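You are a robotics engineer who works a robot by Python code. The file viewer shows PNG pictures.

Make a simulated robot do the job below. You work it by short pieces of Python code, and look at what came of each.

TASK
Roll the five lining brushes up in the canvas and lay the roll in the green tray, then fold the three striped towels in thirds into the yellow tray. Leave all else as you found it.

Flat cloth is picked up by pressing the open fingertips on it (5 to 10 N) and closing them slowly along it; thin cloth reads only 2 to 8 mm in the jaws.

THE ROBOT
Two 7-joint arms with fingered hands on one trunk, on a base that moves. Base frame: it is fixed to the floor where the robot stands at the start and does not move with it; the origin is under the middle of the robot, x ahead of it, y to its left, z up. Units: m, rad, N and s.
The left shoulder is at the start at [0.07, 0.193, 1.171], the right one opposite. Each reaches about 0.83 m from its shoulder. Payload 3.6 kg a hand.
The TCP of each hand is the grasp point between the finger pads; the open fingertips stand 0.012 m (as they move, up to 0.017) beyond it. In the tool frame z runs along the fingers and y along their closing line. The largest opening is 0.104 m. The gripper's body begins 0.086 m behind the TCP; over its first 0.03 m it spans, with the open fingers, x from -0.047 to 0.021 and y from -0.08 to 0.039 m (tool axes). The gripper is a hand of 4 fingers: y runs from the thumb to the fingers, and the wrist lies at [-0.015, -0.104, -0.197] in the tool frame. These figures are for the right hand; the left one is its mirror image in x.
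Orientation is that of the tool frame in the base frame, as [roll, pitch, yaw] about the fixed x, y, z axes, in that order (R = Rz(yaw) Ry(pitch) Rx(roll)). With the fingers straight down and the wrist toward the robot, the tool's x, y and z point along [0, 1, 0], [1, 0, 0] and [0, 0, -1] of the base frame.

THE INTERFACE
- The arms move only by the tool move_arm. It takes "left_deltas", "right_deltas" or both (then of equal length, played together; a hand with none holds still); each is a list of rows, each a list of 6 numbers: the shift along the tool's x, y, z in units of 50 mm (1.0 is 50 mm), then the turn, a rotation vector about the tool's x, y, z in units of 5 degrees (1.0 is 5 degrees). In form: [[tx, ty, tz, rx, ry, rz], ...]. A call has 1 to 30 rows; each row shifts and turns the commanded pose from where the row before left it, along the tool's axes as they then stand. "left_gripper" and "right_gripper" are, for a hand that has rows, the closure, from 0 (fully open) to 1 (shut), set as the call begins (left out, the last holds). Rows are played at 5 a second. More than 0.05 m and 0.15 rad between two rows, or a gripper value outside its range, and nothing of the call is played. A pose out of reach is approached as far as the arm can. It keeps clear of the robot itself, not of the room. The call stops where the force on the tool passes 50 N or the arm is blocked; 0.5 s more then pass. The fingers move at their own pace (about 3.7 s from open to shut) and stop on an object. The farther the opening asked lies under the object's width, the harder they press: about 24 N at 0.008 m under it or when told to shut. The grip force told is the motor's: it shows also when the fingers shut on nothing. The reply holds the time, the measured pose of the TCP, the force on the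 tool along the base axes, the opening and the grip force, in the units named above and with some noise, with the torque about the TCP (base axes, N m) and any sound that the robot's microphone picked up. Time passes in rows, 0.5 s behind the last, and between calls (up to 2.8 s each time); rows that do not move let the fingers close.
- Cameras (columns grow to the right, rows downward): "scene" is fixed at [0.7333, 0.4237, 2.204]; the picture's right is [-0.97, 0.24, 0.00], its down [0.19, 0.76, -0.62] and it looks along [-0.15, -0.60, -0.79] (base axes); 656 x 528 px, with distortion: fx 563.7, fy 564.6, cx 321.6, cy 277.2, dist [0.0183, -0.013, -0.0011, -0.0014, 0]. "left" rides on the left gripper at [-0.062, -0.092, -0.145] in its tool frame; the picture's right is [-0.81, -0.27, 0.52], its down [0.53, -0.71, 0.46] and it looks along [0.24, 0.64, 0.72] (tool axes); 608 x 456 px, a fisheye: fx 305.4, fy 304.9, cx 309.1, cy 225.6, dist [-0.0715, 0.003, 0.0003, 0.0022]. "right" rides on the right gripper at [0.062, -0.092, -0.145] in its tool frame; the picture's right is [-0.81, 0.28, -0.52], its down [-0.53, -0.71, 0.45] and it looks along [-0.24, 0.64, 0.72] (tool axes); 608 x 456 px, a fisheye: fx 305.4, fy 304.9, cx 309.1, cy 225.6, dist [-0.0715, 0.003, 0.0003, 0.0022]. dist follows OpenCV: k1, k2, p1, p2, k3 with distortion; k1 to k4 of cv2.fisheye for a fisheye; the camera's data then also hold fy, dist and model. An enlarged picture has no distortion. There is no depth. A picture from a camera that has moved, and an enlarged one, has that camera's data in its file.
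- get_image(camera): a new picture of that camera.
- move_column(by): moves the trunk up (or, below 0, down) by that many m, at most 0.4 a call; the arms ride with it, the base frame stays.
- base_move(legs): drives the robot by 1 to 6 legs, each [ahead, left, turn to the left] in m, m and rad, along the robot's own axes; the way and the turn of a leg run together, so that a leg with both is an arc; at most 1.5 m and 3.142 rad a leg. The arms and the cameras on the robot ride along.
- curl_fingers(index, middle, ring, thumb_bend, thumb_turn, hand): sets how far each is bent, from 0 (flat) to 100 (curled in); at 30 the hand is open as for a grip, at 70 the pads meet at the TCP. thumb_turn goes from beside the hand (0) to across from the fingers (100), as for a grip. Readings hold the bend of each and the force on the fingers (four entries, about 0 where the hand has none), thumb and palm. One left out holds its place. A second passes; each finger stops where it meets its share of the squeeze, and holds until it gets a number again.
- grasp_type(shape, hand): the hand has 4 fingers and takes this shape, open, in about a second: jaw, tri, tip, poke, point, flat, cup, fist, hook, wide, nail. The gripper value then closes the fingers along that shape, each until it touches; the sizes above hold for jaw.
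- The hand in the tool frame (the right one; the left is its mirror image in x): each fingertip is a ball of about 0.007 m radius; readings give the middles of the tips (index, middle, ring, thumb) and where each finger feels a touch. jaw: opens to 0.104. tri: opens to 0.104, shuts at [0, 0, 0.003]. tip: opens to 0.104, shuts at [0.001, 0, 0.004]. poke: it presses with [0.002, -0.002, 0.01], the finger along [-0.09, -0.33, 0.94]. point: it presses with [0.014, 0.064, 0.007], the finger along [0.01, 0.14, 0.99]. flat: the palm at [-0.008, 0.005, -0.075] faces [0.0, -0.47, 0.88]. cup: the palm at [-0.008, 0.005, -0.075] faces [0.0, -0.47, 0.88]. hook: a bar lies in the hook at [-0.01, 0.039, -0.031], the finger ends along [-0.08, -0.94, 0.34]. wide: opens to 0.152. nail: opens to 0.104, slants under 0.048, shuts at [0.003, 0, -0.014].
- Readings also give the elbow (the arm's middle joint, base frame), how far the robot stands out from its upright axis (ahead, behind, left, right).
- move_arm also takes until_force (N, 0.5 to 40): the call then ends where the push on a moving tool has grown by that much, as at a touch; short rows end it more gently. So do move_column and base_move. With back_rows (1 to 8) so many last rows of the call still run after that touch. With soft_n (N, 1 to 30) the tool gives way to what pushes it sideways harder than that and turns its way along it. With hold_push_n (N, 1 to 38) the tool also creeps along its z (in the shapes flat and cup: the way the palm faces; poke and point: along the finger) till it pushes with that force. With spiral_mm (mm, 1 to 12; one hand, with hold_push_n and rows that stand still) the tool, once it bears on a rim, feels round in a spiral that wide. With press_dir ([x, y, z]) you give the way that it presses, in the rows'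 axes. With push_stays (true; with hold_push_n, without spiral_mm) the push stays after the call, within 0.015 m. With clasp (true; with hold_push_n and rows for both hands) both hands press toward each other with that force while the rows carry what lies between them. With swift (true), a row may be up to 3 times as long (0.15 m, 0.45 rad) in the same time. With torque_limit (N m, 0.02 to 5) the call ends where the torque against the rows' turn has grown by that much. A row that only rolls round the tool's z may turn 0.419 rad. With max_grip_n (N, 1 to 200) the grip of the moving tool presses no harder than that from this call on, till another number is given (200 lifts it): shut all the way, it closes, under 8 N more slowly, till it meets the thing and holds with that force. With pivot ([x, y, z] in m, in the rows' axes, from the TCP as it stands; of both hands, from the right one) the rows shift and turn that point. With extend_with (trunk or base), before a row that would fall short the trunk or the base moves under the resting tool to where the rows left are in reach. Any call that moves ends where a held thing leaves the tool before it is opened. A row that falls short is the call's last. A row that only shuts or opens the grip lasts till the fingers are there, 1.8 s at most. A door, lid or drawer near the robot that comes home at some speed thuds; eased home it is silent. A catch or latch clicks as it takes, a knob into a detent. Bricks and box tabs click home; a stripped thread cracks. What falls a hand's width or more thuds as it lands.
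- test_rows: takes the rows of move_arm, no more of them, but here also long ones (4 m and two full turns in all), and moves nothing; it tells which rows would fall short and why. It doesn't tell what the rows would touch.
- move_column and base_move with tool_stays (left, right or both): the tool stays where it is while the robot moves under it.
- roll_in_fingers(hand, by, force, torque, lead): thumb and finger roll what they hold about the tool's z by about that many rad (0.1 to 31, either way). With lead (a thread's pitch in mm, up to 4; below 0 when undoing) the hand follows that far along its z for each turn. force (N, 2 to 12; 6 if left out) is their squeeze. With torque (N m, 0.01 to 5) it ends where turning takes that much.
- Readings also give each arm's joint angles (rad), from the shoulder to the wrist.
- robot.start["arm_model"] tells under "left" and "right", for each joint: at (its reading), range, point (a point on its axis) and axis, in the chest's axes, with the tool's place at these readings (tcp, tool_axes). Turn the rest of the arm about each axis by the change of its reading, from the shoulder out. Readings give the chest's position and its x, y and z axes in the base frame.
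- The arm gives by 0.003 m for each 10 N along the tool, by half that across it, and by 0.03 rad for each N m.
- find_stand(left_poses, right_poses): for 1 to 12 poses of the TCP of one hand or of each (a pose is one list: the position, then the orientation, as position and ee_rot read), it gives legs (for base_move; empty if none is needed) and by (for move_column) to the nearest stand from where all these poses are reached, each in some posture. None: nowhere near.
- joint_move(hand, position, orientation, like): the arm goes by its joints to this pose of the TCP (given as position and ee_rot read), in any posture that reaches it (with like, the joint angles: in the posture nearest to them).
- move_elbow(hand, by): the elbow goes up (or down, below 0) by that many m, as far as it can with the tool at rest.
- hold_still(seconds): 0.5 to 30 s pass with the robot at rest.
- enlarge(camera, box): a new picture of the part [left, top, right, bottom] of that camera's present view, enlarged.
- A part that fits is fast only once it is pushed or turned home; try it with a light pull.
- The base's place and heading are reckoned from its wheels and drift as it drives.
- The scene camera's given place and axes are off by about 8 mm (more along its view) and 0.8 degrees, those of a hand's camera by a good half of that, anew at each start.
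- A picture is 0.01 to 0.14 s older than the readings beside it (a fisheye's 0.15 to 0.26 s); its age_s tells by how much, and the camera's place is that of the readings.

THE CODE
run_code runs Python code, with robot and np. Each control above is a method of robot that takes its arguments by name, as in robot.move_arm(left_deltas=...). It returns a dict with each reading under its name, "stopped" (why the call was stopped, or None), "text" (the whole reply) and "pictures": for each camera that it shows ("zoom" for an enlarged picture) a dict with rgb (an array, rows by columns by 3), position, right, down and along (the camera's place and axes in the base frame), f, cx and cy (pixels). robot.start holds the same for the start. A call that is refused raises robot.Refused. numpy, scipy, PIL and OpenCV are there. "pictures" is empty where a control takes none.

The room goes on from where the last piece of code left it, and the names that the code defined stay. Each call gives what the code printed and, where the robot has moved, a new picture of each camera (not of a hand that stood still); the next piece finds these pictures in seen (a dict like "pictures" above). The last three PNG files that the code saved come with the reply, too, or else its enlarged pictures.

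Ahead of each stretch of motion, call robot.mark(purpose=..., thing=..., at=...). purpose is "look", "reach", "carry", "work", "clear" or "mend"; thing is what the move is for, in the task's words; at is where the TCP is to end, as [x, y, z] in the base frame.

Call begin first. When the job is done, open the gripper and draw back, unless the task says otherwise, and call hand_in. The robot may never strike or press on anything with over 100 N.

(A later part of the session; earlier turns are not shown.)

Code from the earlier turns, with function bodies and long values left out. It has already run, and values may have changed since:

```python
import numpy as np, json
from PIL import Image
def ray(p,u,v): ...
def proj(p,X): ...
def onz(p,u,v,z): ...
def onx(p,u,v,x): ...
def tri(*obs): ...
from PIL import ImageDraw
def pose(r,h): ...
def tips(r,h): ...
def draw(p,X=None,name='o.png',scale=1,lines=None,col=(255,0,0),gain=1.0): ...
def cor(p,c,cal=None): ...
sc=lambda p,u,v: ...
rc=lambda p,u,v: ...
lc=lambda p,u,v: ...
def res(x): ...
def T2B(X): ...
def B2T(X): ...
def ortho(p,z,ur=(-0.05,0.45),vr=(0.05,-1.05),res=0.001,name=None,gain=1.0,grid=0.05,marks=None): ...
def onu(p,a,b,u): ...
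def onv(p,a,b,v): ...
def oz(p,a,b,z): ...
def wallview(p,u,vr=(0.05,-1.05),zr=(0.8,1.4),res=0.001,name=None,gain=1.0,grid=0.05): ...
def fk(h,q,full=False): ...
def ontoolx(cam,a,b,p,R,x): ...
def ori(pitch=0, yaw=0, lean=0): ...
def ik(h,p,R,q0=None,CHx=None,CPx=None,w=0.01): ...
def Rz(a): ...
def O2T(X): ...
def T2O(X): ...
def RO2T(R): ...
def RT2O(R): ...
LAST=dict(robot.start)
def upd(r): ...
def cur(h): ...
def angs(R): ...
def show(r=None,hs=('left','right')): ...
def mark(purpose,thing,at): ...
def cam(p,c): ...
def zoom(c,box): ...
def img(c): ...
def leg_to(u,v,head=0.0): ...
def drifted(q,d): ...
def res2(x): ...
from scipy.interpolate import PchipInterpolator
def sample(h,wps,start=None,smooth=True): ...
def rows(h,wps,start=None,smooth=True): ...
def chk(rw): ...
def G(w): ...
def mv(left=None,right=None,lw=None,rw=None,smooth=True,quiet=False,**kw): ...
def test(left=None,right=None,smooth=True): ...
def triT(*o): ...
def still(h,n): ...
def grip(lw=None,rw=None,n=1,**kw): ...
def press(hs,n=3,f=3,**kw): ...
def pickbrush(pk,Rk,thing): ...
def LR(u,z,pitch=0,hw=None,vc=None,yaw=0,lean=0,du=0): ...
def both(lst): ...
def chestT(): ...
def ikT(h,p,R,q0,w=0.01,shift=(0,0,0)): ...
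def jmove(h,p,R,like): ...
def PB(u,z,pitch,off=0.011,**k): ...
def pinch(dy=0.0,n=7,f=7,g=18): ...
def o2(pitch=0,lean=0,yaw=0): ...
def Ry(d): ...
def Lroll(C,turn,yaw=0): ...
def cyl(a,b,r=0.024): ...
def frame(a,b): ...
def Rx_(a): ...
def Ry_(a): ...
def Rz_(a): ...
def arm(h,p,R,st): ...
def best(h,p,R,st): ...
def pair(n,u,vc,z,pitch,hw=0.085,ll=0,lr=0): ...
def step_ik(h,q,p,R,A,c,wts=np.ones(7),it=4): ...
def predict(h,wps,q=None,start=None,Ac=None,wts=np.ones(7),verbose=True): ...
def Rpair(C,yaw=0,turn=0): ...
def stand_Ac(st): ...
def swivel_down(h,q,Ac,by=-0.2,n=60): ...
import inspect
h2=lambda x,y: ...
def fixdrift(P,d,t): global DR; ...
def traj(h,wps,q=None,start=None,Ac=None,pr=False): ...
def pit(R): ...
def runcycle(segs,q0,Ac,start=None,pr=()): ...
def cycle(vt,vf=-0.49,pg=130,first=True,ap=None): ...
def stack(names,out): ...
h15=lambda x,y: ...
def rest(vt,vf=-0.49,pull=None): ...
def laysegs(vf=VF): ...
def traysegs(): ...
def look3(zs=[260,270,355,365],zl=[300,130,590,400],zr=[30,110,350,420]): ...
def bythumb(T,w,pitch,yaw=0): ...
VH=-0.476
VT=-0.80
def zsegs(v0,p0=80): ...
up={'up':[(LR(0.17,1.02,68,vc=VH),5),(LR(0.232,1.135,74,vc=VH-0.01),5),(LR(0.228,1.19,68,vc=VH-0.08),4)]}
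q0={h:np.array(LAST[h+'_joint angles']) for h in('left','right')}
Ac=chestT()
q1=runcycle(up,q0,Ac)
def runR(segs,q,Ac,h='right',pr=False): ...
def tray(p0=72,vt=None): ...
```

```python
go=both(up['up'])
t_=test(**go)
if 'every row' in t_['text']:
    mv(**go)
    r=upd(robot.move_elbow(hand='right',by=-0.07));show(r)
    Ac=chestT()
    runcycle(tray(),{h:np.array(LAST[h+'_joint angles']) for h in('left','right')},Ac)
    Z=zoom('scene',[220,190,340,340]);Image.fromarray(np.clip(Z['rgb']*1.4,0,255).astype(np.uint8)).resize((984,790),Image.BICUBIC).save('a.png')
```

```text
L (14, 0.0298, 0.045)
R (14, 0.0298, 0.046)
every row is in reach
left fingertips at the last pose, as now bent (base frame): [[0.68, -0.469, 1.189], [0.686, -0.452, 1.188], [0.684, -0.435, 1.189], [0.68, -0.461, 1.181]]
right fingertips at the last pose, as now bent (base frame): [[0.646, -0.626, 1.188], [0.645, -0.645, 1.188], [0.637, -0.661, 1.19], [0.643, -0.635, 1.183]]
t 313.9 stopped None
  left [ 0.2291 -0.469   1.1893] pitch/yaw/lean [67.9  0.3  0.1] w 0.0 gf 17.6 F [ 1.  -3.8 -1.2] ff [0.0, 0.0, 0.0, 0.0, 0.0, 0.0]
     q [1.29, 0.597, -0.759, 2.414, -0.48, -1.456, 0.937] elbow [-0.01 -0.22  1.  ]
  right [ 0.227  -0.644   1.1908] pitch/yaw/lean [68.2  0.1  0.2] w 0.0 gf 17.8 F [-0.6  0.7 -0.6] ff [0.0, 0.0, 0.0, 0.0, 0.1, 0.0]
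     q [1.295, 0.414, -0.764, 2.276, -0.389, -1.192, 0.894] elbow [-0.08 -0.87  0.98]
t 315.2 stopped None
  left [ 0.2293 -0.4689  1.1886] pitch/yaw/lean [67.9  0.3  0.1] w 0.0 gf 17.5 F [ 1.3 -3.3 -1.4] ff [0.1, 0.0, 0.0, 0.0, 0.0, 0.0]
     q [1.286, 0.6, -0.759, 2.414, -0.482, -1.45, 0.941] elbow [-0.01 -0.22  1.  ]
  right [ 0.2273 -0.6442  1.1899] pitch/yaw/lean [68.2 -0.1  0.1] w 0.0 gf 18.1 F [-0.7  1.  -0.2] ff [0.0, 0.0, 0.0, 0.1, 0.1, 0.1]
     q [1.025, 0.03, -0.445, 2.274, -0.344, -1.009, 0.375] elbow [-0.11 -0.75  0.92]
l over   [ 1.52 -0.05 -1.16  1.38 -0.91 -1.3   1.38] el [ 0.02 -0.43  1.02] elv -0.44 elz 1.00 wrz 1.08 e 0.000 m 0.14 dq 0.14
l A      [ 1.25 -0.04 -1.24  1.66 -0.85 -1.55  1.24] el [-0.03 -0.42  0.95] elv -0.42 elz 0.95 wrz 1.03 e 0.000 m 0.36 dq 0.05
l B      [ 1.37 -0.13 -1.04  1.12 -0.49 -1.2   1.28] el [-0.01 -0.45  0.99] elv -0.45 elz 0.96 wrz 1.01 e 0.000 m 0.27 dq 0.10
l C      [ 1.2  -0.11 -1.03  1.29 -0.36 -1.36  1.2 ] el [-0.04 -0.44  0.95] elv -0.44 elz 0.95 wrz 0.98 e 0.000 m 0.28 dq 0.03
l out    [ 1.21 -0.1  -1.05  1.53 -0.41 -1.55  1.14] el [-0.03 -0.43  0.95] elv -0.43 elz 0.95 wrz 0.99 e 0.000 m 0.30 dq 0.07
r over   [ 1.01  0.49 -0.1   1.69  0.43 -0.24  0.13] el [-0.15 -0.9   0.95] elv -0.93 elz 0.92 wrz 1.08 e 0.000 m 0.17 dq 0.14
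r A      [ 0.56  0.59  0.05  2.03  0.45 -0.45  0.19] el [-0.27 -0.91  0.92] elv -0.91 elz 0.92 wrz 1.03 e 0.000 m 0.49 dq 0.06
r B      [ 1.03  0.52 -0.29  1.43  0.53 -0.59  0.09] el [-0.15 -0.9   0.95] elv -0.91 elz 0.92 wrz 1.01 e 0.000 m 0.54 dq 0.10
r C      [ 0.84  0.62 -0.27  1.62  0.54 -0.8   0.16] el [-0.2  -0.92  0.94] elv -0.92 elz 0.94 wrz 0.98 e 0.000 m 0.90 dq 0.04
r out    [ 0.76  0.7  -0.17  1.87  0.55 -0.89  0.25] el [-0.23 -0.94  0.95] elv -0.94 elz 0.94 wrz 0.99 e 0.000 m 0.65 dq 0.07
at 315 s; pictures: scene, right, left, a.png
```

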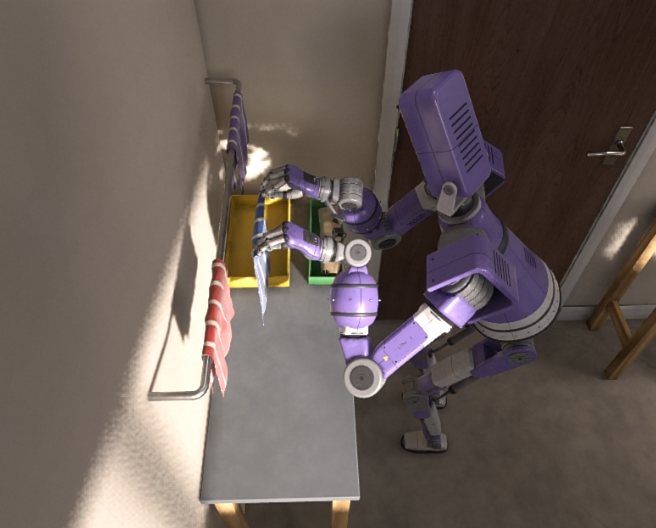

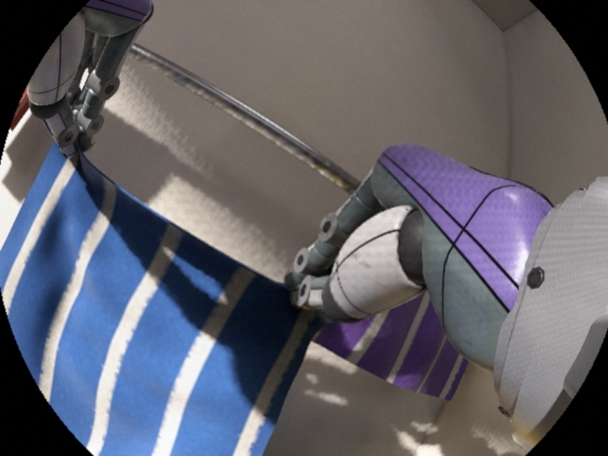

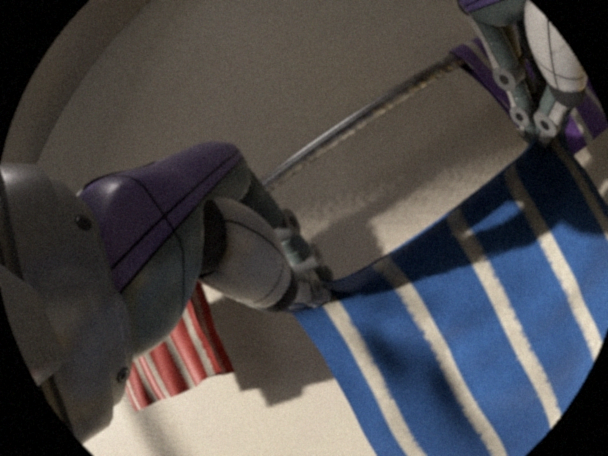

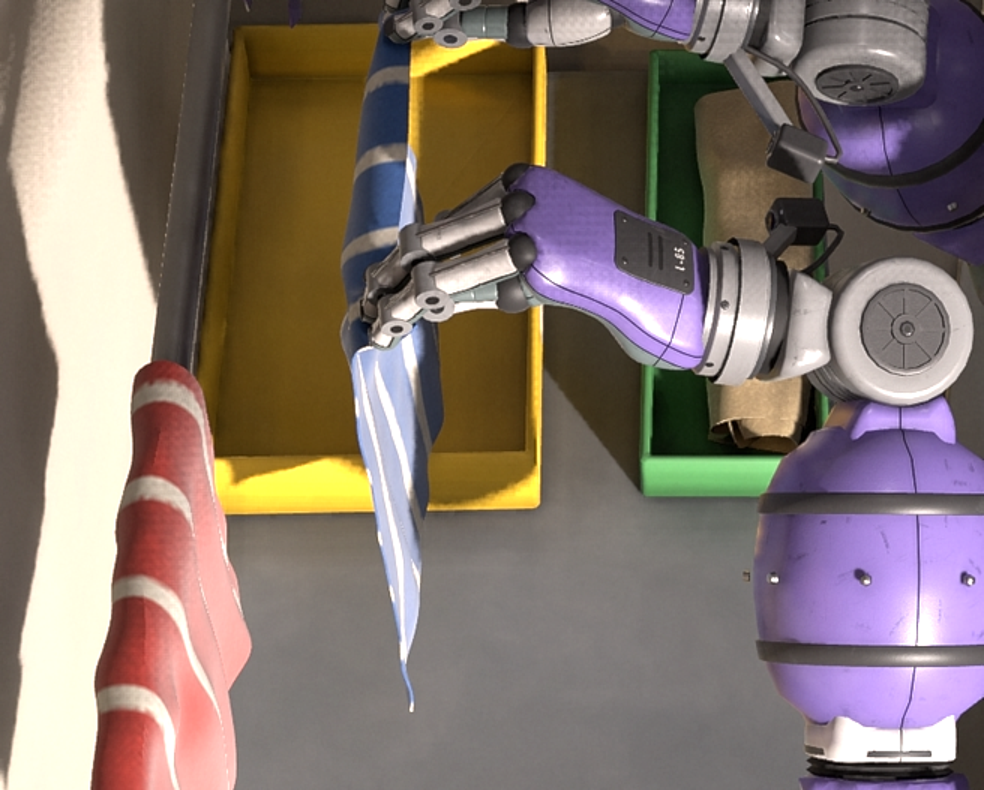

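```python
print('bottom corner',onv(Z,*h15(411,711),-0.441),onv(Z,*h15(411,711),-0.436))
go=both([(LR(0.212,1.19,62,vc=VT+0.03),8),(LR(0.232,1.135,68,vc=VT),4)])
t_=test(**go)
if 'every row' in t_['text']:
    mv(**go)
    def tz(nm='a.png',box=[215,165,305,290],g=1.4):
        Z=zoom('scene',box);Image.fromarray(np.clip(Z['rgb']*g,0,255).astype(np.uint8)).resize((984,790),Image.BICUBIC).save(nm);return Z
    Z=tz()
```

```text
bottom corner [ 0.241  -0.441   0.8827] [ 0.2401 -0.436   0.8904]
L (12, 0.0388, 0.026)
R (12, 0.0384, 0.026)
every row is in reach
left fingertips at the last pose, as now bent (base frame): [[0.635, -0.709, 1.134], [0.64, -0.692, 1.134], [0.639, -0.675, 1.135], [0.635, -0.701, 1.127]]
right fingertips at the last pose, as now bent (base frame): [[0.604, -0.865, 1.133], [0.602, -0.884, 1.134], [0.595, -0.9, 1.135], [0.6, -0.874, 1.128]]
t 319.4 stopped None
  left [ 0.2309 -0.7128  1.1347] pitch/yaw/lean [67.6  0.  -0.1] w 0.0 gf 18.0 F [ 0.9 -3.3 -1.1] ff [0.0, 0.0, 0.1, 0.0, 0.1, 0.0]
     q [1.56, -0.024, -1.292, 1.733, -0.768, -1.644, 1.206] elbow [ 0.03 -0.42  1.03]
  right [ 0.2321 -0.8869  1.1344] pitch/yaw/lean [67.8  0.1  0.1] w 0.0 gf 17.7 F [-0.6  0.4  0. ] ff [0.0, 0.0, 0.0, 0.0, 0.0, 0.1]
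     q [0.766, 0.649, 0.047, 2.084, 0.365, -0.476, 0.367] elbow [-0.22 -0.93  0.94]
at 320 s; pictures: scene, right, left, a.png
```

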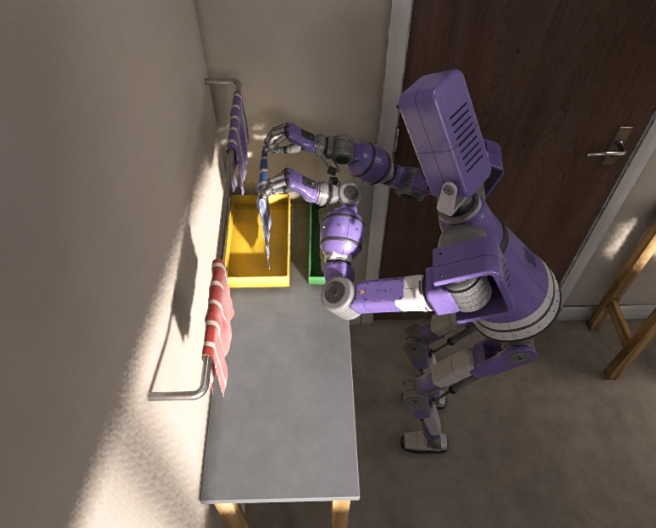

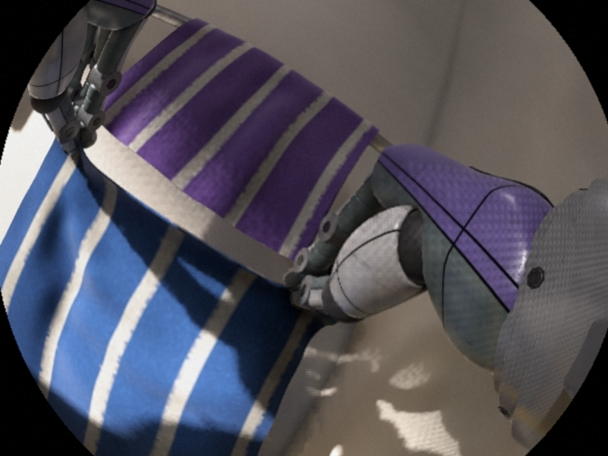

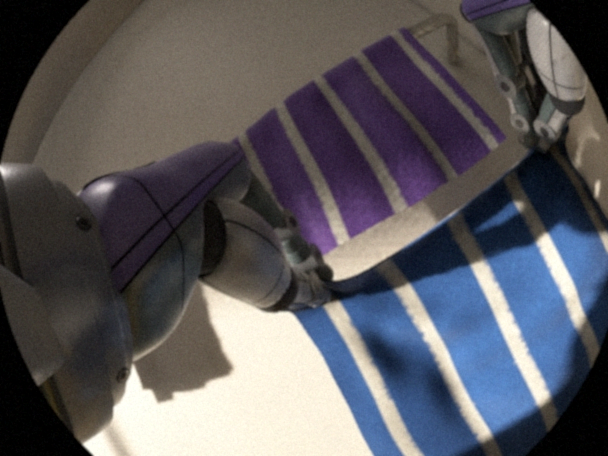

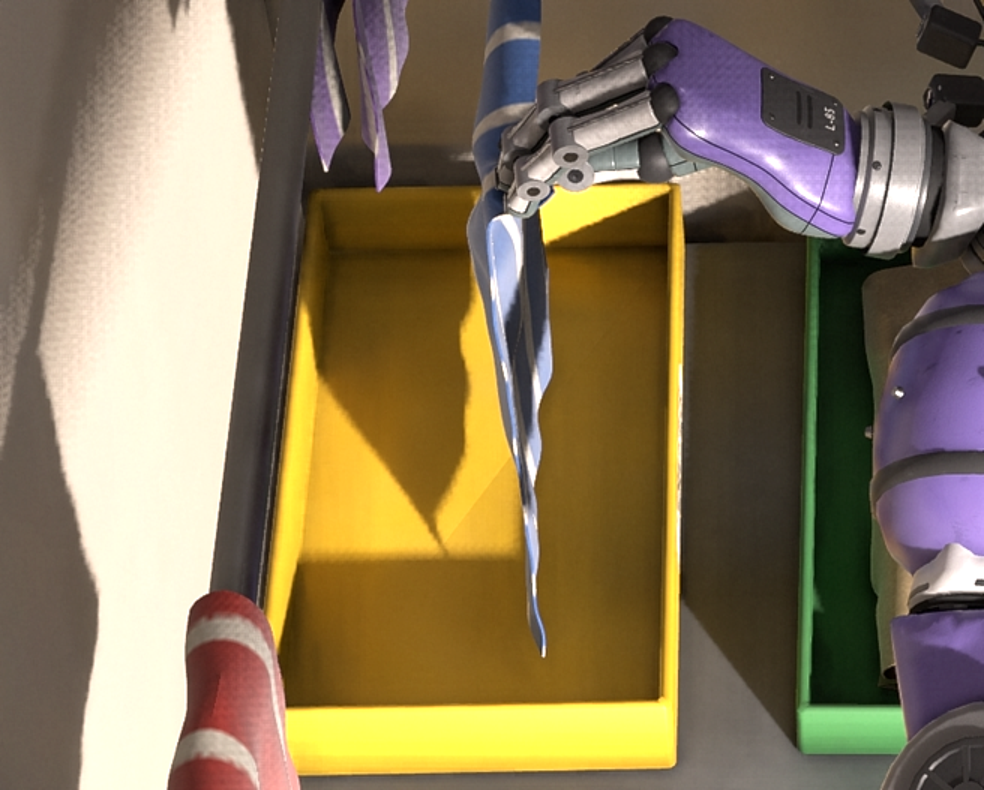

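```python
def simfold(wps,kb=1.0,zf=0.8065,N=13,L=0.313,depth=0.008,mu=0.6,dt=1e-3,rel=True,hold=0.6):
    # wps: [(u,z,pitch,rows)], first is the start; chain node 0 = held hem
    l=L/N;ts=np.r_[0,np.cumsum([w[3] for w in wps[1:]])]*0.2;Wp=np.array([w[:3] for w in wps],float)
    f=PchipInterpolator(ts,Wp)
    def grip(t):
        u,z,p=f(min(max(t,0),ts[-1]));a=np.radians(min(p,50));d=np.array([np.sin(a),-np.cos(a)]);c=np.array([u,z])+0.004*d
        return c-depth*d,c+(l-depth)*d
    a,b=grip(0);x=np.array([a,b]+[b+[0,-l*(i+1)] for i in range(N-1)]);v=np.zeros_like(x)
    m=np.ones(N+1);m[[0,-1]]=0.5;k=kb*9.81*l;snaps=[];T=ts[-1]+(hold+0.2 if rel else 0.2);th=0.003
    I,J=np.meshgrid(np.arange(N+1),np.arange(N),indexing='ij');ok=(I<J)|(I>J+1)
    nxt=1
    for s in range(int(T/dt)):
        t=s*dt;held=(t<ts[-1]+0.2) or not rel
        e=np.diff(x,axis=0);ln=np.linalg.norm(e,axis=1);tn=e/ln[:,None];nn=np.c_[-tn[:,1],tn[:,0]]
        tq=k*(tn[:-1,0]*tn[1:,1]-tn[:-1,1]*tn[1:,0]);F=np.zeros_like(x)
        F[2:]-=(tq/l)[:,None]*nn[1:];F[1:-1]+=(tq/l)[:,None]*(nn[1:]+nn[:-1]);F[:-2]-=(tq/l)[:,None]*nn[:-1]
        v+=dt*(F/m[:,None]+[0,-9.81]-4*v);p=x+dt*v;w=1/m
        if held: p[0],p[1]=grip(t);w=w.copy();w[:2]=0
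        for it in range(3):
            for par in(0,1):
                i=np.arange(par,N,2);d=p[i+1]-p[i];q=np.linalg.norm(d,axis=1);ww=w[i]+w[i+1]+1e-9;c=((q-l)/q/ww)[:,None]*d
                p[i]+=w[i][:,None]*c;p[i+1]-=w[i+1][:,None]*c
        e=np.diff(p,axis=0);tt=np.clip(((p[:,None]-p[None,:-1])*e[None]).sum(2)/l**2,0,1);dv=p[:,None]-(p[None,:-1]+tt[...,None]*e[None]);dd=np.linalg.norm(dv,axis=2)
        for i,j in zip(*np.where(ok&(dd<th))):
            n_=dv[i,j]/(dd[i,j]+1e-9);a_=tt[i,j];ww=w[i]+w[j]*(1-a_)**2+w[j+1]*a_**2+1e-9;pen=th-dd[i,j]
            r_=(p[i]-x[i])-(1-a_)*(p[j]-x[j])-a_*(p[j+1]-x[j+1]);r_=r_-(r_@n_)*n_;c=(pen*n_-r_*min(1,mu*pen/(np.linalg.norm(r_)+1e-12)))/ww
            p[i]+=w[i]*c;p[j]-=w[j]*(1-a_)*c;p[j+1]-=w[j+1]*a_*c
        pen=np.maximum(zf-p[:,1],0)*(w>0);p[:,1]+=pen;dx=p[:,0]-x[:,0];p[:,0]-=np.clip(dx,-mu*pen,mu*pen)
        v=(p-x)/dt;x=p
        if nxt<len(ts) and t>=ts[nxt]: snaps.append(x.copy());nxt+=1
    return x,snaps
def plotsims(rs,name='a.png'):
    im=Image.new('RGB',(420*min(len(rs),3),560*((len(rs)+2)//3)),'white');d=ImageDraw.Draw(im)
    for n,(lab,(x,sn)) in enumerate(rs):
        ox,oy=420*(n%3),560*(n//3);P=lambda a:[(ox+(q[0]-0.17)*1900,oy+540-(q[1]-0.80)*1600) for q in a]
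        d.line(P([(0.183,0.85),(0.183,0.805),(0.374,0.805),(0.374,0.85)]),fill='orange')
        for s_ in sn: d.line(P(s_),fill=(170,170,255))
        d.line(P(x),fill='red',width=2)
        for q in P(x): d.ellipse([q[0]-2,q[1]-2,q[0]+2,q[1]+2],fill='black')
        d.text((ox+10,oy+5),lab,fill='black')
    im.save(name)
def foldinfo(x):
    du=np.diff(x[:,0]);sg=np.sign(du);idx=[i+1 for i in range(len(du)-1) if sg[i]!=sg[i+1]]
    return 'turns %s  u %.3f..%.3f ends %.3f %.3f  top %.3f'%(idx,x[:,0].min(),x[:,0].max(),x[0,0],x[-1,0],x[:,1].max()),x[idx,0].round(3)
import time;t0=time.time()
W1=[(0.32,1.125,72,0),(0.312,1.105,70,2),(0.21,1.015,55,7),(0.335,0.915,35,8),(0.245,0.832,20,7)]
rs=[]
for kb in(0.3,1.0,2.5):
    r_=simfold(W1,kb);rs.append(('kb %.1f'%kb,r_));print(kb,foldinfo(r_[0]),round(time.time()-t0,1))
plotsims(rs)
```

```text
0.3 ('turns [1, 4, 5, 6, 9]  u 0.241..0.323 ends 0.250 0.323  top 0.856', array([0.241, 0.284, 0.269, 0.292, 0.243])) 1.2
1.0 ('turns [4, 8, 12]  u 0.233..0.301 ends 0.243 0.277  top 0.862', array([0.301, 0.233, 0.293])) 2.5
2.5 ('turns [4, 8]  u 0.228..0.348 ends 0.241 0.348  top 0.828', array([0.323, 0.228])) 3.7
at 320 s; pictures: a.png
```

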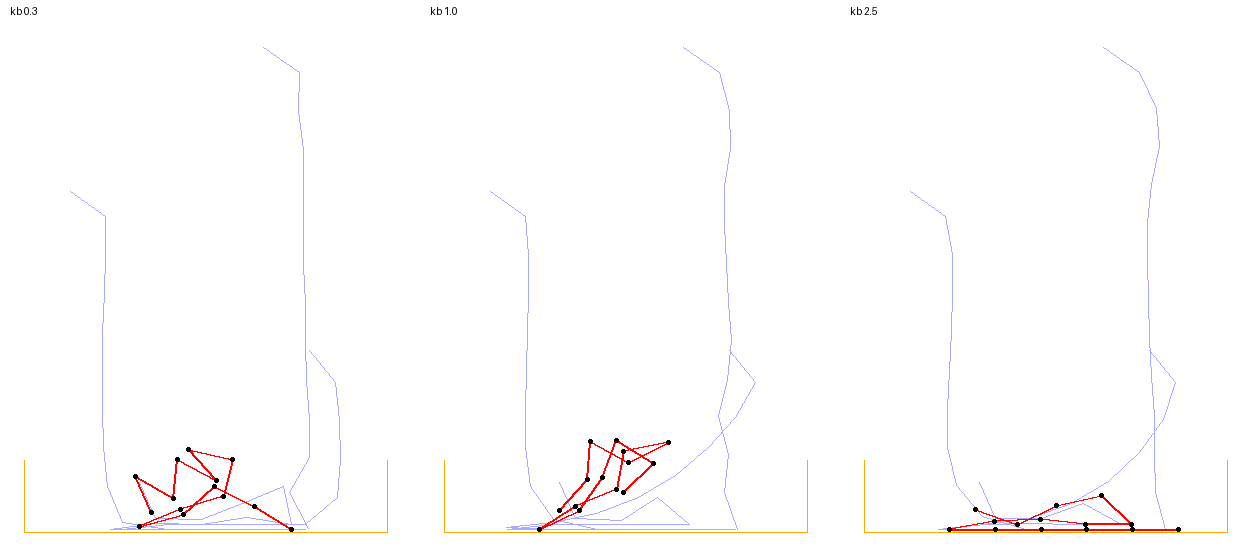

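```python
src=inspect.getsource(simfold)
src=src.replace("tq=k*(tn[:-1,0]*tn[1:,1]-tn[:-1,1]*tn[1:,0])","tq=k*np.arctan2(tn[:-1,0]*tn[1:,1]-tn[:-1,1]*tn[1:,0],(tn[:-1]*tn[1:]).sum(1))")
src=src.replace("ok=(I<J)|(I>J+1)","ok=(I<J-1)|(I>J+2)").replace("pen=th-dd[i,j]","pen=min(th-dd[i,j],2e-4)*0.5").replace("v=(p-x)/dt;x=p","v=np.clip((p-x)/dt,-0.6,0.6);x=p").replace("range(3):","range(8):")
SIMSRC=src;exec(src)
rs=[]
for kb in(0.1,0.25,0.5,1.0,2.0,4.0):
    r_=simfold(W1,kb);rs.append(('kb %.2f'%kb,r_));print(kb,foldinfo(r_[0]))
plotsims(rs)
```

```text
0.1 ('turns [4, 9]  u 0.226..0.324 ends 0.238 0.322  top 0.831', array([0.324, 0.226]))
0.25 ('turns [4, 9]  u 0.232..0.328 ends 0.240 0.328  top 0.832', array([0.323, 0.232]))
0.5 ('turns [4, 9]  u 0.229..0.330 ends 0.229 0.330  top 0.833', array([0.321, 0.234]))
1.0 ('turns [5, 9]  u 0.226..0.333 ends 0.226 0.333  top 0.833', array([0.321, 0.237]))
2.0 ('turns [8]  u 0.223..0.409 ends 0.409 0.340  top 0.832', array([0.223]))
4.0 ('turns [6]  u 0.146..0.311 ends 0.276 0.311  top 0.839', array([0.146]))
at 320 s; pictures: a.png
```

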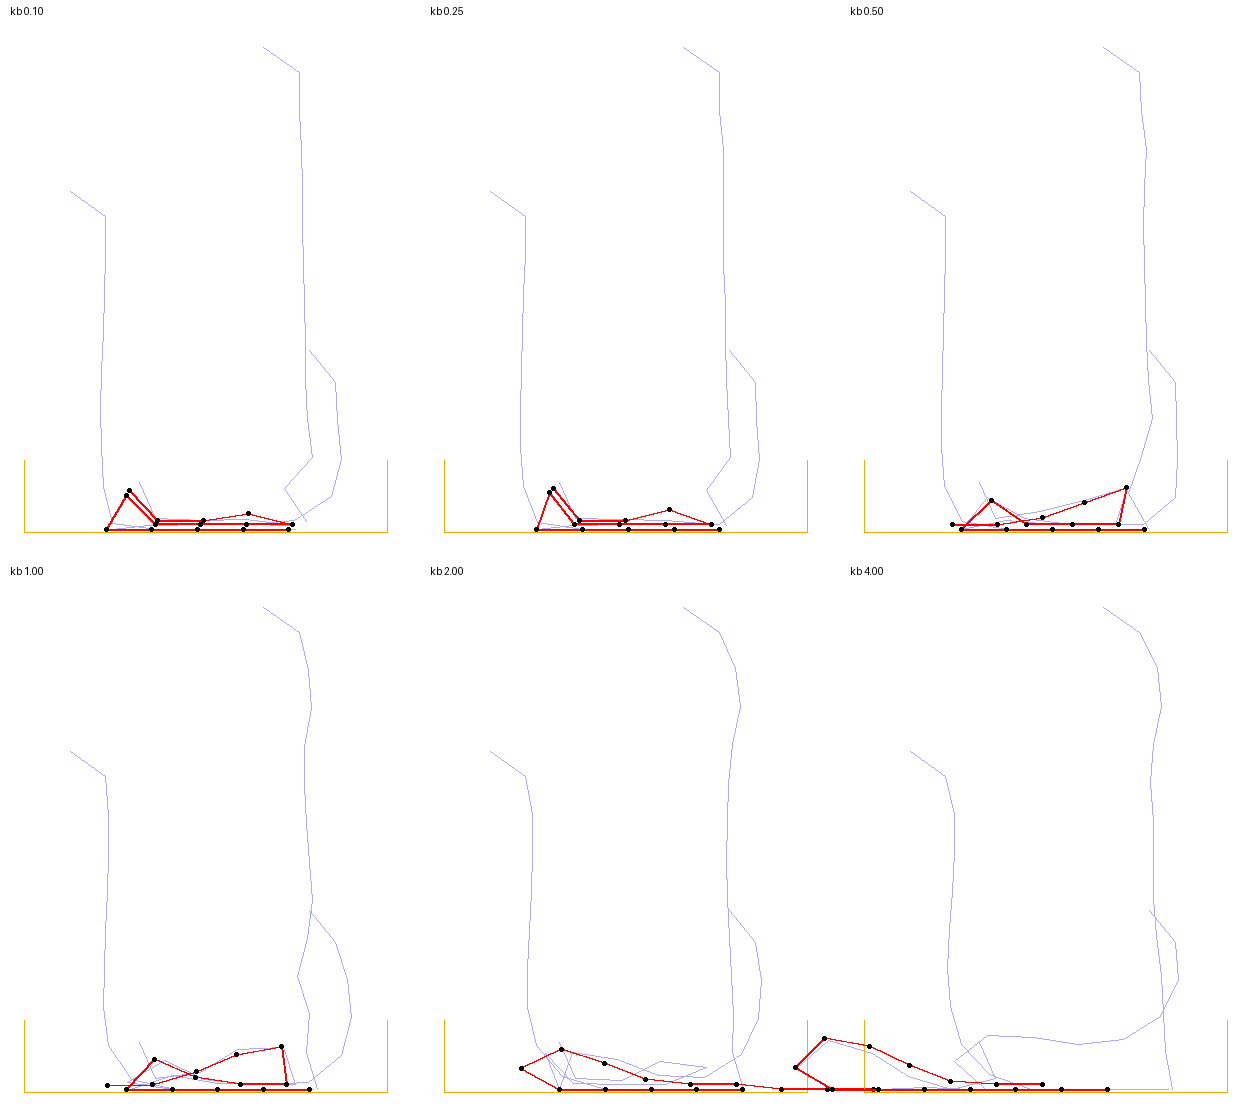

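```python
def simB(WP,rowsn,kb,mu,zoff,zf=0.8065,N=13,L=0.313,depth=0.008,dt=1.25e-3):
    B=len(WP);l=L/N;ts=np.r_[0,np.cumsum(rowsn)]*0.2;T=ts[-1]+0.9;n=int(T/dt)
    Gp=PchipInterpolator(ts,WP,axis=1)(np.minimum(np.arange(n)*dt,ts[-1]))
    a=np.radians(np.minimum(Gp[...,2],50));d=np.stack([np.sin(a),-np.cos(a)],-1);c=Gp[...,:2]+0.004*d;c[...,1]+=zoff[:,None]
    G0,G1=c-depth*d,c+(l-depth)*d
    x=np.concatenate([G0[:,:1],G1[:,:1]+np.arange(N)[None,:,None]*np.array([0,-l])],1);v=np.zeros_like(x)
    m=np.ones(N+1);m[[0,-1]]=0.5;k=(kb*9.81*l)[:,None];th=0.003;mu=mu[:,None]
    I,J=np.meshgrid(np.arange(N+1),np.arange(N),indexing='ij');ok=(I<J-1)|(I>J+2);snaps=[];nxt=1
    for s in range(n):
        t=s*dt;held=t<ts[-1]+0.2
        e=np.diff(x,axis=1);tn=e/np.linalg.norm(e,axis=2)[...,None];nn=np.stack([-tn[...,1],tn[...,0]],-1)
        tq=(k*np.arctan2(tn[:,:-1,0]*tn[:,1:,1]-tn[:,:-1,1]*tn[:,1:,0],(tn[:,:-1]*tn[:,1:]).sum(2))/l)[...,None];F=np.zeros_like(x)
        F[:,2:]-=tq*nn[:,1:];F[:,1:-1]+=tq*(nn[:,1:]+nn[:,:-1]);F[:,:-2]-=tq*nn[:,:-1]
        v+=dt*(F/m[:,None]+[0,-9.81]-3*v);p=x+dt*v;w=1/m
        if held: p[:,0],p[:,1]=G0[:,s],G1[:,s];w=w.copy();w[:2]=0
        for it in range(6):
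            for par in(0,1):
                A_=p[:,par:N:2];B_=p[:,par+1::2];wa=w[par:N:2];wb=w[par+1::2];dd=B_-A_;q=np.sqrt((dd*dd).sum(2));cc=((q-l)/q/(wa+wb+1e-9))[...,None]*dd
                A_+=wa[:,None]*cc;B_-=wb[:,None]*cc
        if t>0.8:
            if s%12==0 or 'cand' not in locals():
                mid=(p[:,1:]+p[:,:-1])/2;cand=np.where(ok&(((p[:,:,None]-mid[:,None])**2).sum(3)<0.021**2))
            b,i,j=cand;e=p[b,j+1]-p[b,j];a_=np.clip(((p[b,i]-p[b,j])*e).sum(1)/l**2,0,1);dv=p[b,i]-p[b,j]-a_[:,None]*e;dd=np.linalg.norm(dv,axis=1);h=dd<th
            b,i,j,a_,dv,dd=b[h],i[h],j[h],a_[h,None],dv[h],dd[h,None]
            n_=dv/(dd+1e-9);ww=w[i,None]+w[j,None]*(1-a_)**2+w[j+1,None]*a_**2+1e-9;pen=np.minimum(th-dd,3e-4)*0.4;D=p-x
            r_=D[b,i]-(1-a_)*D[b,j]-a_*D[b,j+1];r_-=(r_*n_).sum(1,keepdims=True)*n_;cc=(pen*n_-r_*np.minimum(0.5,mu[b]*pen/(np.linalg.norm(r_,axis=1,keepdims=True)+1e-12)))/ww
            np.add.at(p,(b,i),w[i,None]*cc);np.add.at(p,(b,j),-w[j,None]*(1-a_)*cc);np.add.at(p,(b,j+1),-w[j+1,None]*a_*cc)
        pen=np.maximum(zf-p[...,1],0)*(w>0);p[...,1]+=pen;dx=p[...,0]-x[...,0];p[...,0]-=np.clip(dx,-mu*pen,mu*pen)
        v=np.clip((p-x)/dt,-0.6,0.6);x=p
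        if nxt<len(ts) and t>=ts[nxt]: snaps.append(x.copy());nxt+=1
    return x,np.array(snaps)
def score(x,zf=0.8065):
    s=np.linspace(0,3,14);tri_=np.abs((s+1)%2-1)*0.313/3
    r=x[...,0]-tri_;r-=r.mean(1,keepdims=True)
    return np.sqrt((r**2).mean(1))+0.5*(x[...,1]-zf).mean(1)+0.15*(x[...,1].max(1)-zf)
ROWS=[2,7,4,4,3,4]
def mk(P):
    P=np.atleast_2d(P);B=len(P);W_=np.zeros((B,7,3));W_[:,:,2]=[72,70,55,45,35,27,20]
    W_[:,0,:2]=[0.325,1.122];W_[:,1:6,:2]=P[:,:10].reshape(B,5,2);W_[:,6,0]=P[:,10];W_[:,6,1]=0.834;return W_
conds=[(0.25,0.6,0.0),(0.5,0.9,0.004),(0.5,0.5,-0.004),(1.0,0.7,0.0)]
def evalP(P):
    W_=np.repeat(mk(P),len(conds),0);C=np.tile(conds,(len(P),1));x,sn=simB(W_,ROWS,C[:,0],C[:,1],C[:,2])
    sc=score(x).reshape(len(P),-1);return sc.mean(1)+0.5*sc.max(1)+np.maximum(0.245-P[:,10],0)*0.3+np.maximum(P[:,6]-0.345,0)*0.5,x,sn
mean=np.array([0.307,1.108,0.21,1.018,0.285,0.98,0.34,0.922,0.295,0.895,0.245]);sig=np.array([0.004,0.003]+[0.007]*9)
rng=np.random.default_rng(0);t0=time.time()
for it in range(5):
    P=mean+sig*rng.standard_normal((40,11));P[0]=mean;sc,x,sn=evalP(P);o=np.argsort(sc)[:8]
    print(it,sc[0].round(4),sc[o[0]].round(4),round(time.time()-t0));mean=P[o].mean(0);sig=0.6*sig+0.4*P[o].std(0)
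    if time.time()-t0>50: break
print(mean.round(3))
sc,x,sn=evalP(mean[None]);plotsims([(str(c),(x[i],sn[:,i])) for i,c in enumerate(conds)])
for i in range(4): print(foldinfo(x[i]))
```

```text
0 0.0204 0.0195 6
1 0.0205 0.0192 12
2 0.0204 0.0183 18
3 0.021 0.0196 24
4 0.0202 0.018 30
[0.308 1.106 0.206 1.008 0.291 0.981 0.338 0.926 0.299 0.891 0.248]
('turns [5, 9]  u 0.234..0.333 ends 0.234 0.333  top 0.831', array([0.333, 0.237]))
('turns [5, 9]  u 0.230..0.327 ends 0.231 0.327  top 0.833', array([0.326, 0.23 ]))
('turns [4, 9]  u 0.229..0.330 ends 0.229 0.330  top 0.833', array([0.32 , 0.234]))
('turns [5, 9]  u 0.232..0.338 ends 0.232 0.338  top 0.833', array([0.329, 0.242]))
at 320 s; pictures: a.png
```

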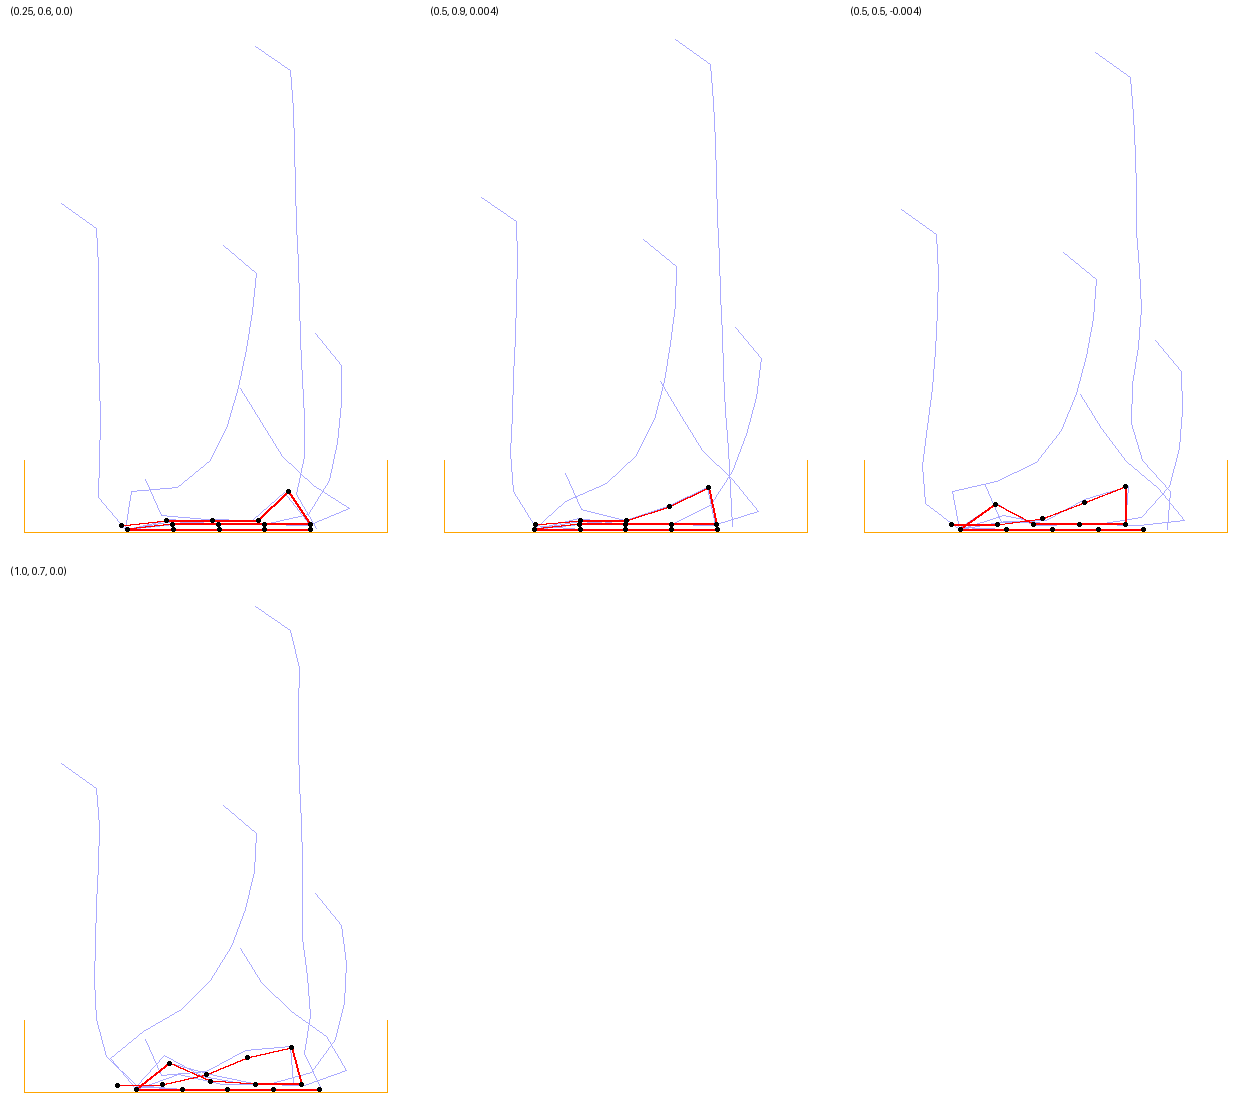

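```python
go=both([(LR(0.265,1.120,72,vc=VT),3),(LR(0.322,1.118,74,vc=VT),5)])
o=traj('right',go['right']);print(o[-1]['q'].round(2),min(x['el'][1] for x in o))
t_=test(**go)
if 'every row' in t_['text']:
    mv(**go)
    Z=tz()
```

```text
[ 0.99  0.52 -0.13  1.68  0.3  -0.17  0.28] -0.9238691543040916
L (8, 0.0131, 0.026)
R (8, 0.0126, 0.024)
every row is in reach
left fingertips at the last pose, as now bent (base frame): [[0.724, -0.727, 1.118], [0.73, -0.71, 1.119], [0.728, -0.693, 1.119], [0.725, -0.719, 1.111]]
right fingertips at the last pose, as now bent (base frame): [[0.692, -0.883, 1.117], [0.69, -0.902, 1.118], [0.683, -0.918, 1.119], [0.689, -0.892, 1.112]]
t 322.9 stopped None
  left [ 0.323  -0.7129  1.1189] pitch/yaw/lean [74.3 -0.1  0. ] w 0.0 gf 17.9 F [ 1.4 -3.8 -1.4] ff [0.0, 0.0, 0.0, 0.1, 0.0, 0.0]
     q [1.604, -0.01, -1.307, 1.375, -0.852, -1.379, 1.484] elbow [ 0.04 -0.42  1.04]
  right [ 0.3224 -0.8866  1.1183] pitch/yaw/lean [74.2 -0.1  0. ] w 0.0 gf 17.8 F [-0.9  0.4 -0.1] ff [0.0, 0.1, 0.0, 0.0, 0.0, 0.1]
     q [0.99, 0.511, -0.126, 1.684, 0.295, -0.171, 0.281] elbow [-0.16 -0.9   0.95]
at 323 s; pictures: scene, right, left, a.png
```

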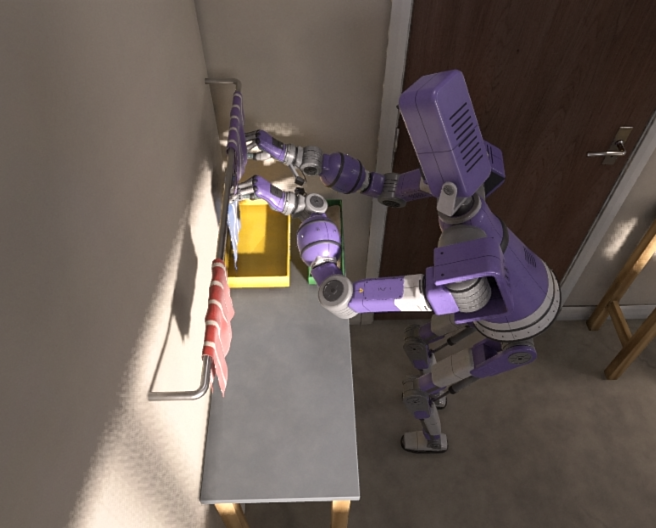

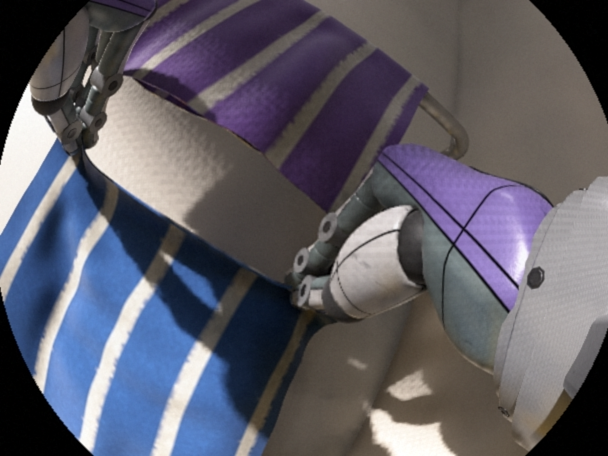

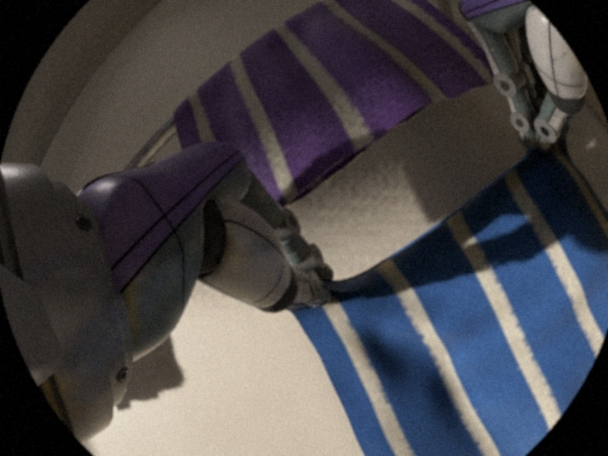

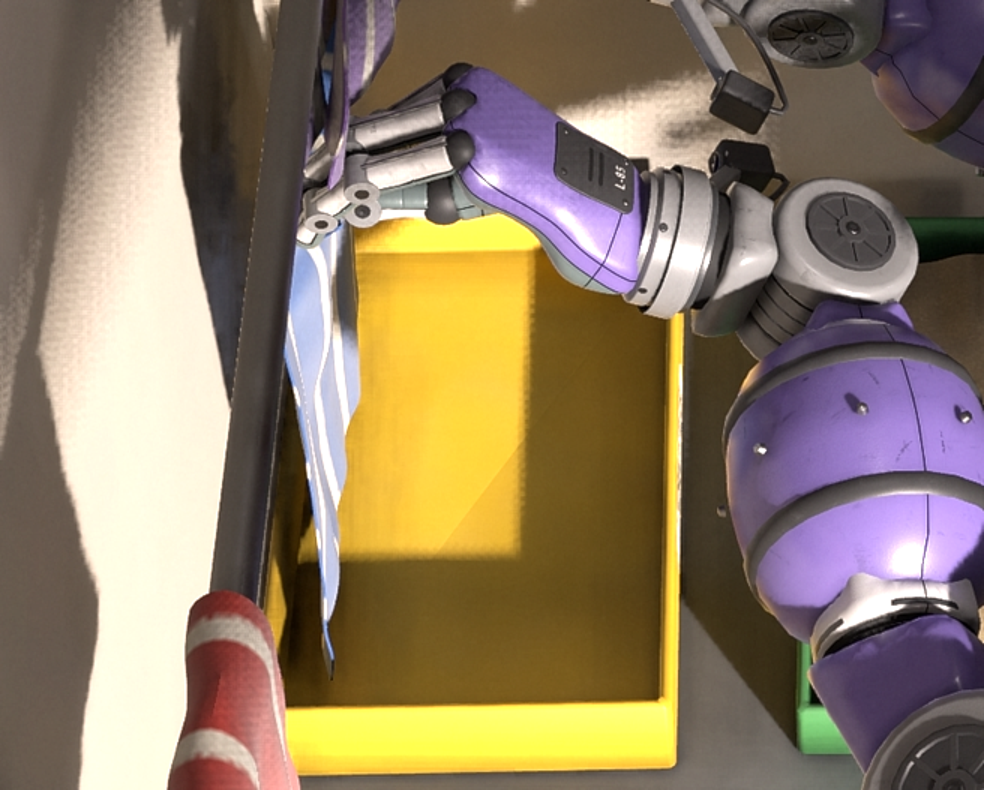

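```python
print(onv(Z,*h15(331,679),-0.683))
mark('work','blue striped towel',LR(0.248,0.834,20,vc=VT)[1][0])
go=both([(LR(0.307,1.105,70,vc=VT),2),(LR(0.206,1.010,55,vc=VT),7)])
o=traj('right',go['right']);print(o[-1]['q'].round(2),min(x['el'][1] for x in o))
t_=test(**go)
if 'every row' in t_['text']:
    mv(**go)
    Z=tz(box=[220,200,300,290])
```

```text
[ 0.3507 -0.683   0.8147]
[ 0.52  0.67  0.05  2.09  0.36 -0.45  0.36] -0.9282634668130451
L (9, 0.0259, 0.037)
R (9, 0.0262, 0.037)
every row is in reach
left fingertips at the last pose, as now bent (base frame): [[0.609, -0.704, 1.008], [0.615, -0.687, 1.008], [0.613, -0.67, 1.01], [0.607, -0.696, 1.002]]
right fingertips at the last pose, as now bent (base frame): [[0.577, -0.861, 1.008], [0.575, -0.88, 1.009], [0.568, -0.896, 1.011], [0.572, -0.869, 1.003]]
t 325.6 stopped None
  left [ 0.205  -0.7125  1.0099] pitch/yaw/lean [54.9  0.1  0.1] w 0.0 gf 18.4 F [ 0.6 -3.2 -1.3] ff [0.0, 0.0, 0.0, 0.1, 0.0, 0.0]
     q [1.37, -0.017, -1.36, 1.719, -0.74, -1.691, 1.297] elbow [-0.   -0.41  0.98]
  right [ 0.2053 -0.8875  1.0112] pitch/yaw/lean [55.   0.1 -0.1] w 0.0 gf 18.1 F [-0.6  0.8  0. ] ff [0.1, 0.0, 0.1, 0.1, 0.0, 0.0]
     q [0.515, 0.677, 0.052, 2.089, 0.363, -0.452, 0.361] elbow [-0.28 -0.93  0.93]
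at 326 s; pictures: scene, right, left, a.png
```

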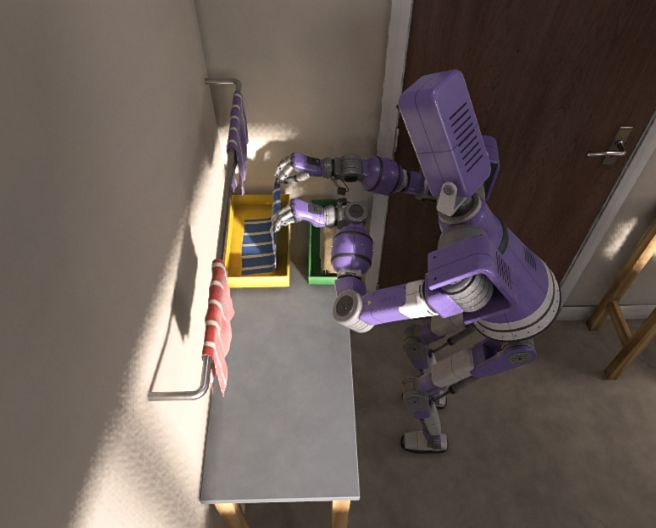

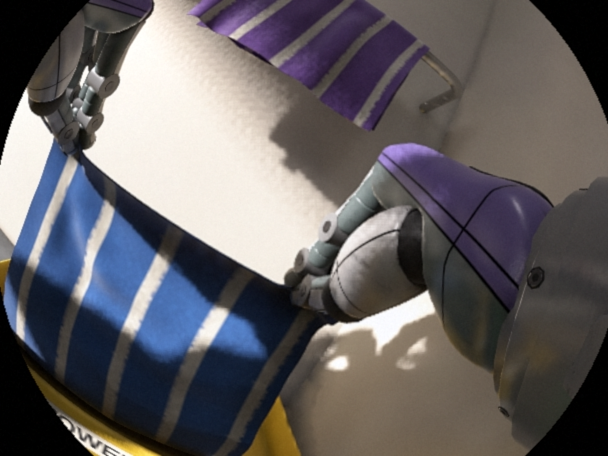

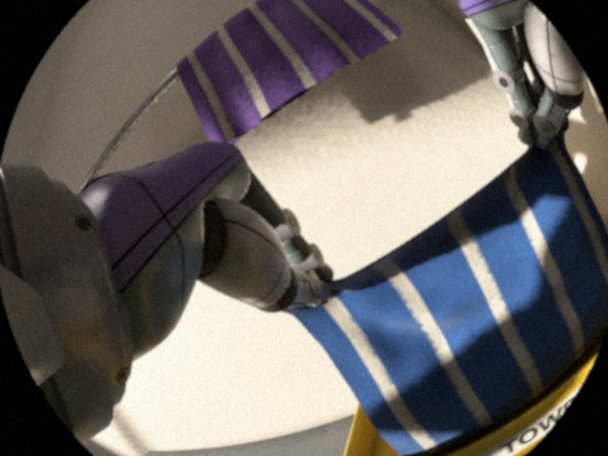

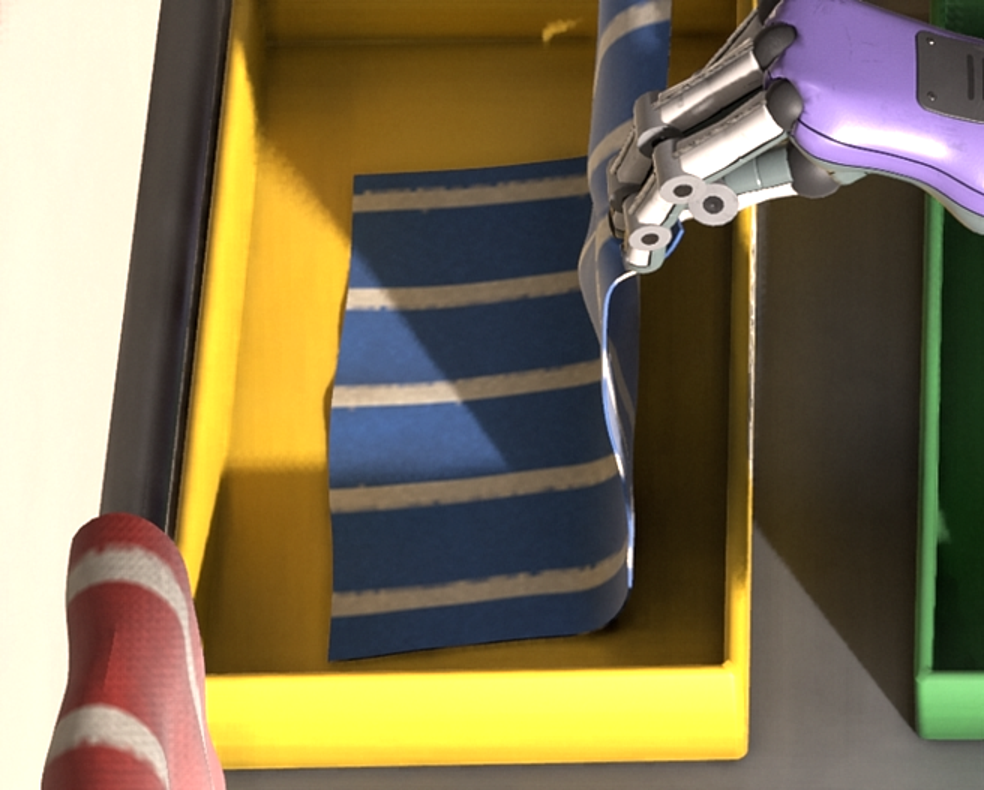

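```python
print('end',oz(Z,*h15(329,659),0.8065),oz(Z,*h15(355,175),0.8065),'corner',oz(Z,*h15(595,631),0.8065),onv(Z,*h15(632,580),-0.684))
go=both([(LR(0.291,0.982,45,vc=VT),4),(LR(0.340,0.926,35,vc=VT),4)])
o=traj('right',go['right']);print(o[-1]['q'].round(2),min(x['el'][1] for x in o))
t_=test(**go)
if 'every row' in t_['text']:
    mv(**go)
    Z=tz(box=[220,200,300,290])
```

```text
end [ 0.3299 -0.6781  0.8065] [ 0.3354 -0.9149  0.8065] corner [ 0.2355 -0.6882  0.8065] [ 0.2197 -0.684   0.8403]
[ 1.1   0.6  -0.4   1.45  0.53 -0.6   0.21] -0.9333311794889176
L (8, 0.0256, 0.044)
R (8, 0.0256, 0.044)
every row is in reach
left fingertips at the last pose, as now bent (base frame): [[0.741, -0.731, 0.924], [0.746, -0.714, 0.923], [0.745, -0.698, 0.926], [0.737, -0.722, 0.919]]
right fingertips at the last pose, as now bent (base frame): [[0.708, -0.887, 0.922], [0.707, -0.906, 0.922], [0.7, -0.922, 0.925], [0.702, -0.895, 0.919]]
t 329.1 stopped None
  left [ 0.3406 -0.7133  0.9259] pitch/yaw/lean [35.1 -0.1 -0.1] w 0.0 gf 17.6 F [-0.  -1.6 -0.6] ff [0.1, 0.0, 0.0, 0.0, 0.1, 0.0]
     q [1.616, -0.047, -1.386, 1.138, -0.162, -1.29, 1.491] elbow [ 0.04 -0.43  1.04]
  right [ 0.3395 -0.8873  0.9255] pitch/yaw/lean [34.8 -0.1  0.1] w 0.0 gf 18.1 F [-0.7 -0.1  0. ] ff [0.0, 0.1, 0.0, 0.1, 0.0, 0.0]
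     q [1.1, 0.593, -0.391, 1.45, 0.524, -0.607, 0.209] elbow [-0.14 -0.92  0.97]
at 329 s; pictures: scene, right, left, a.png
```

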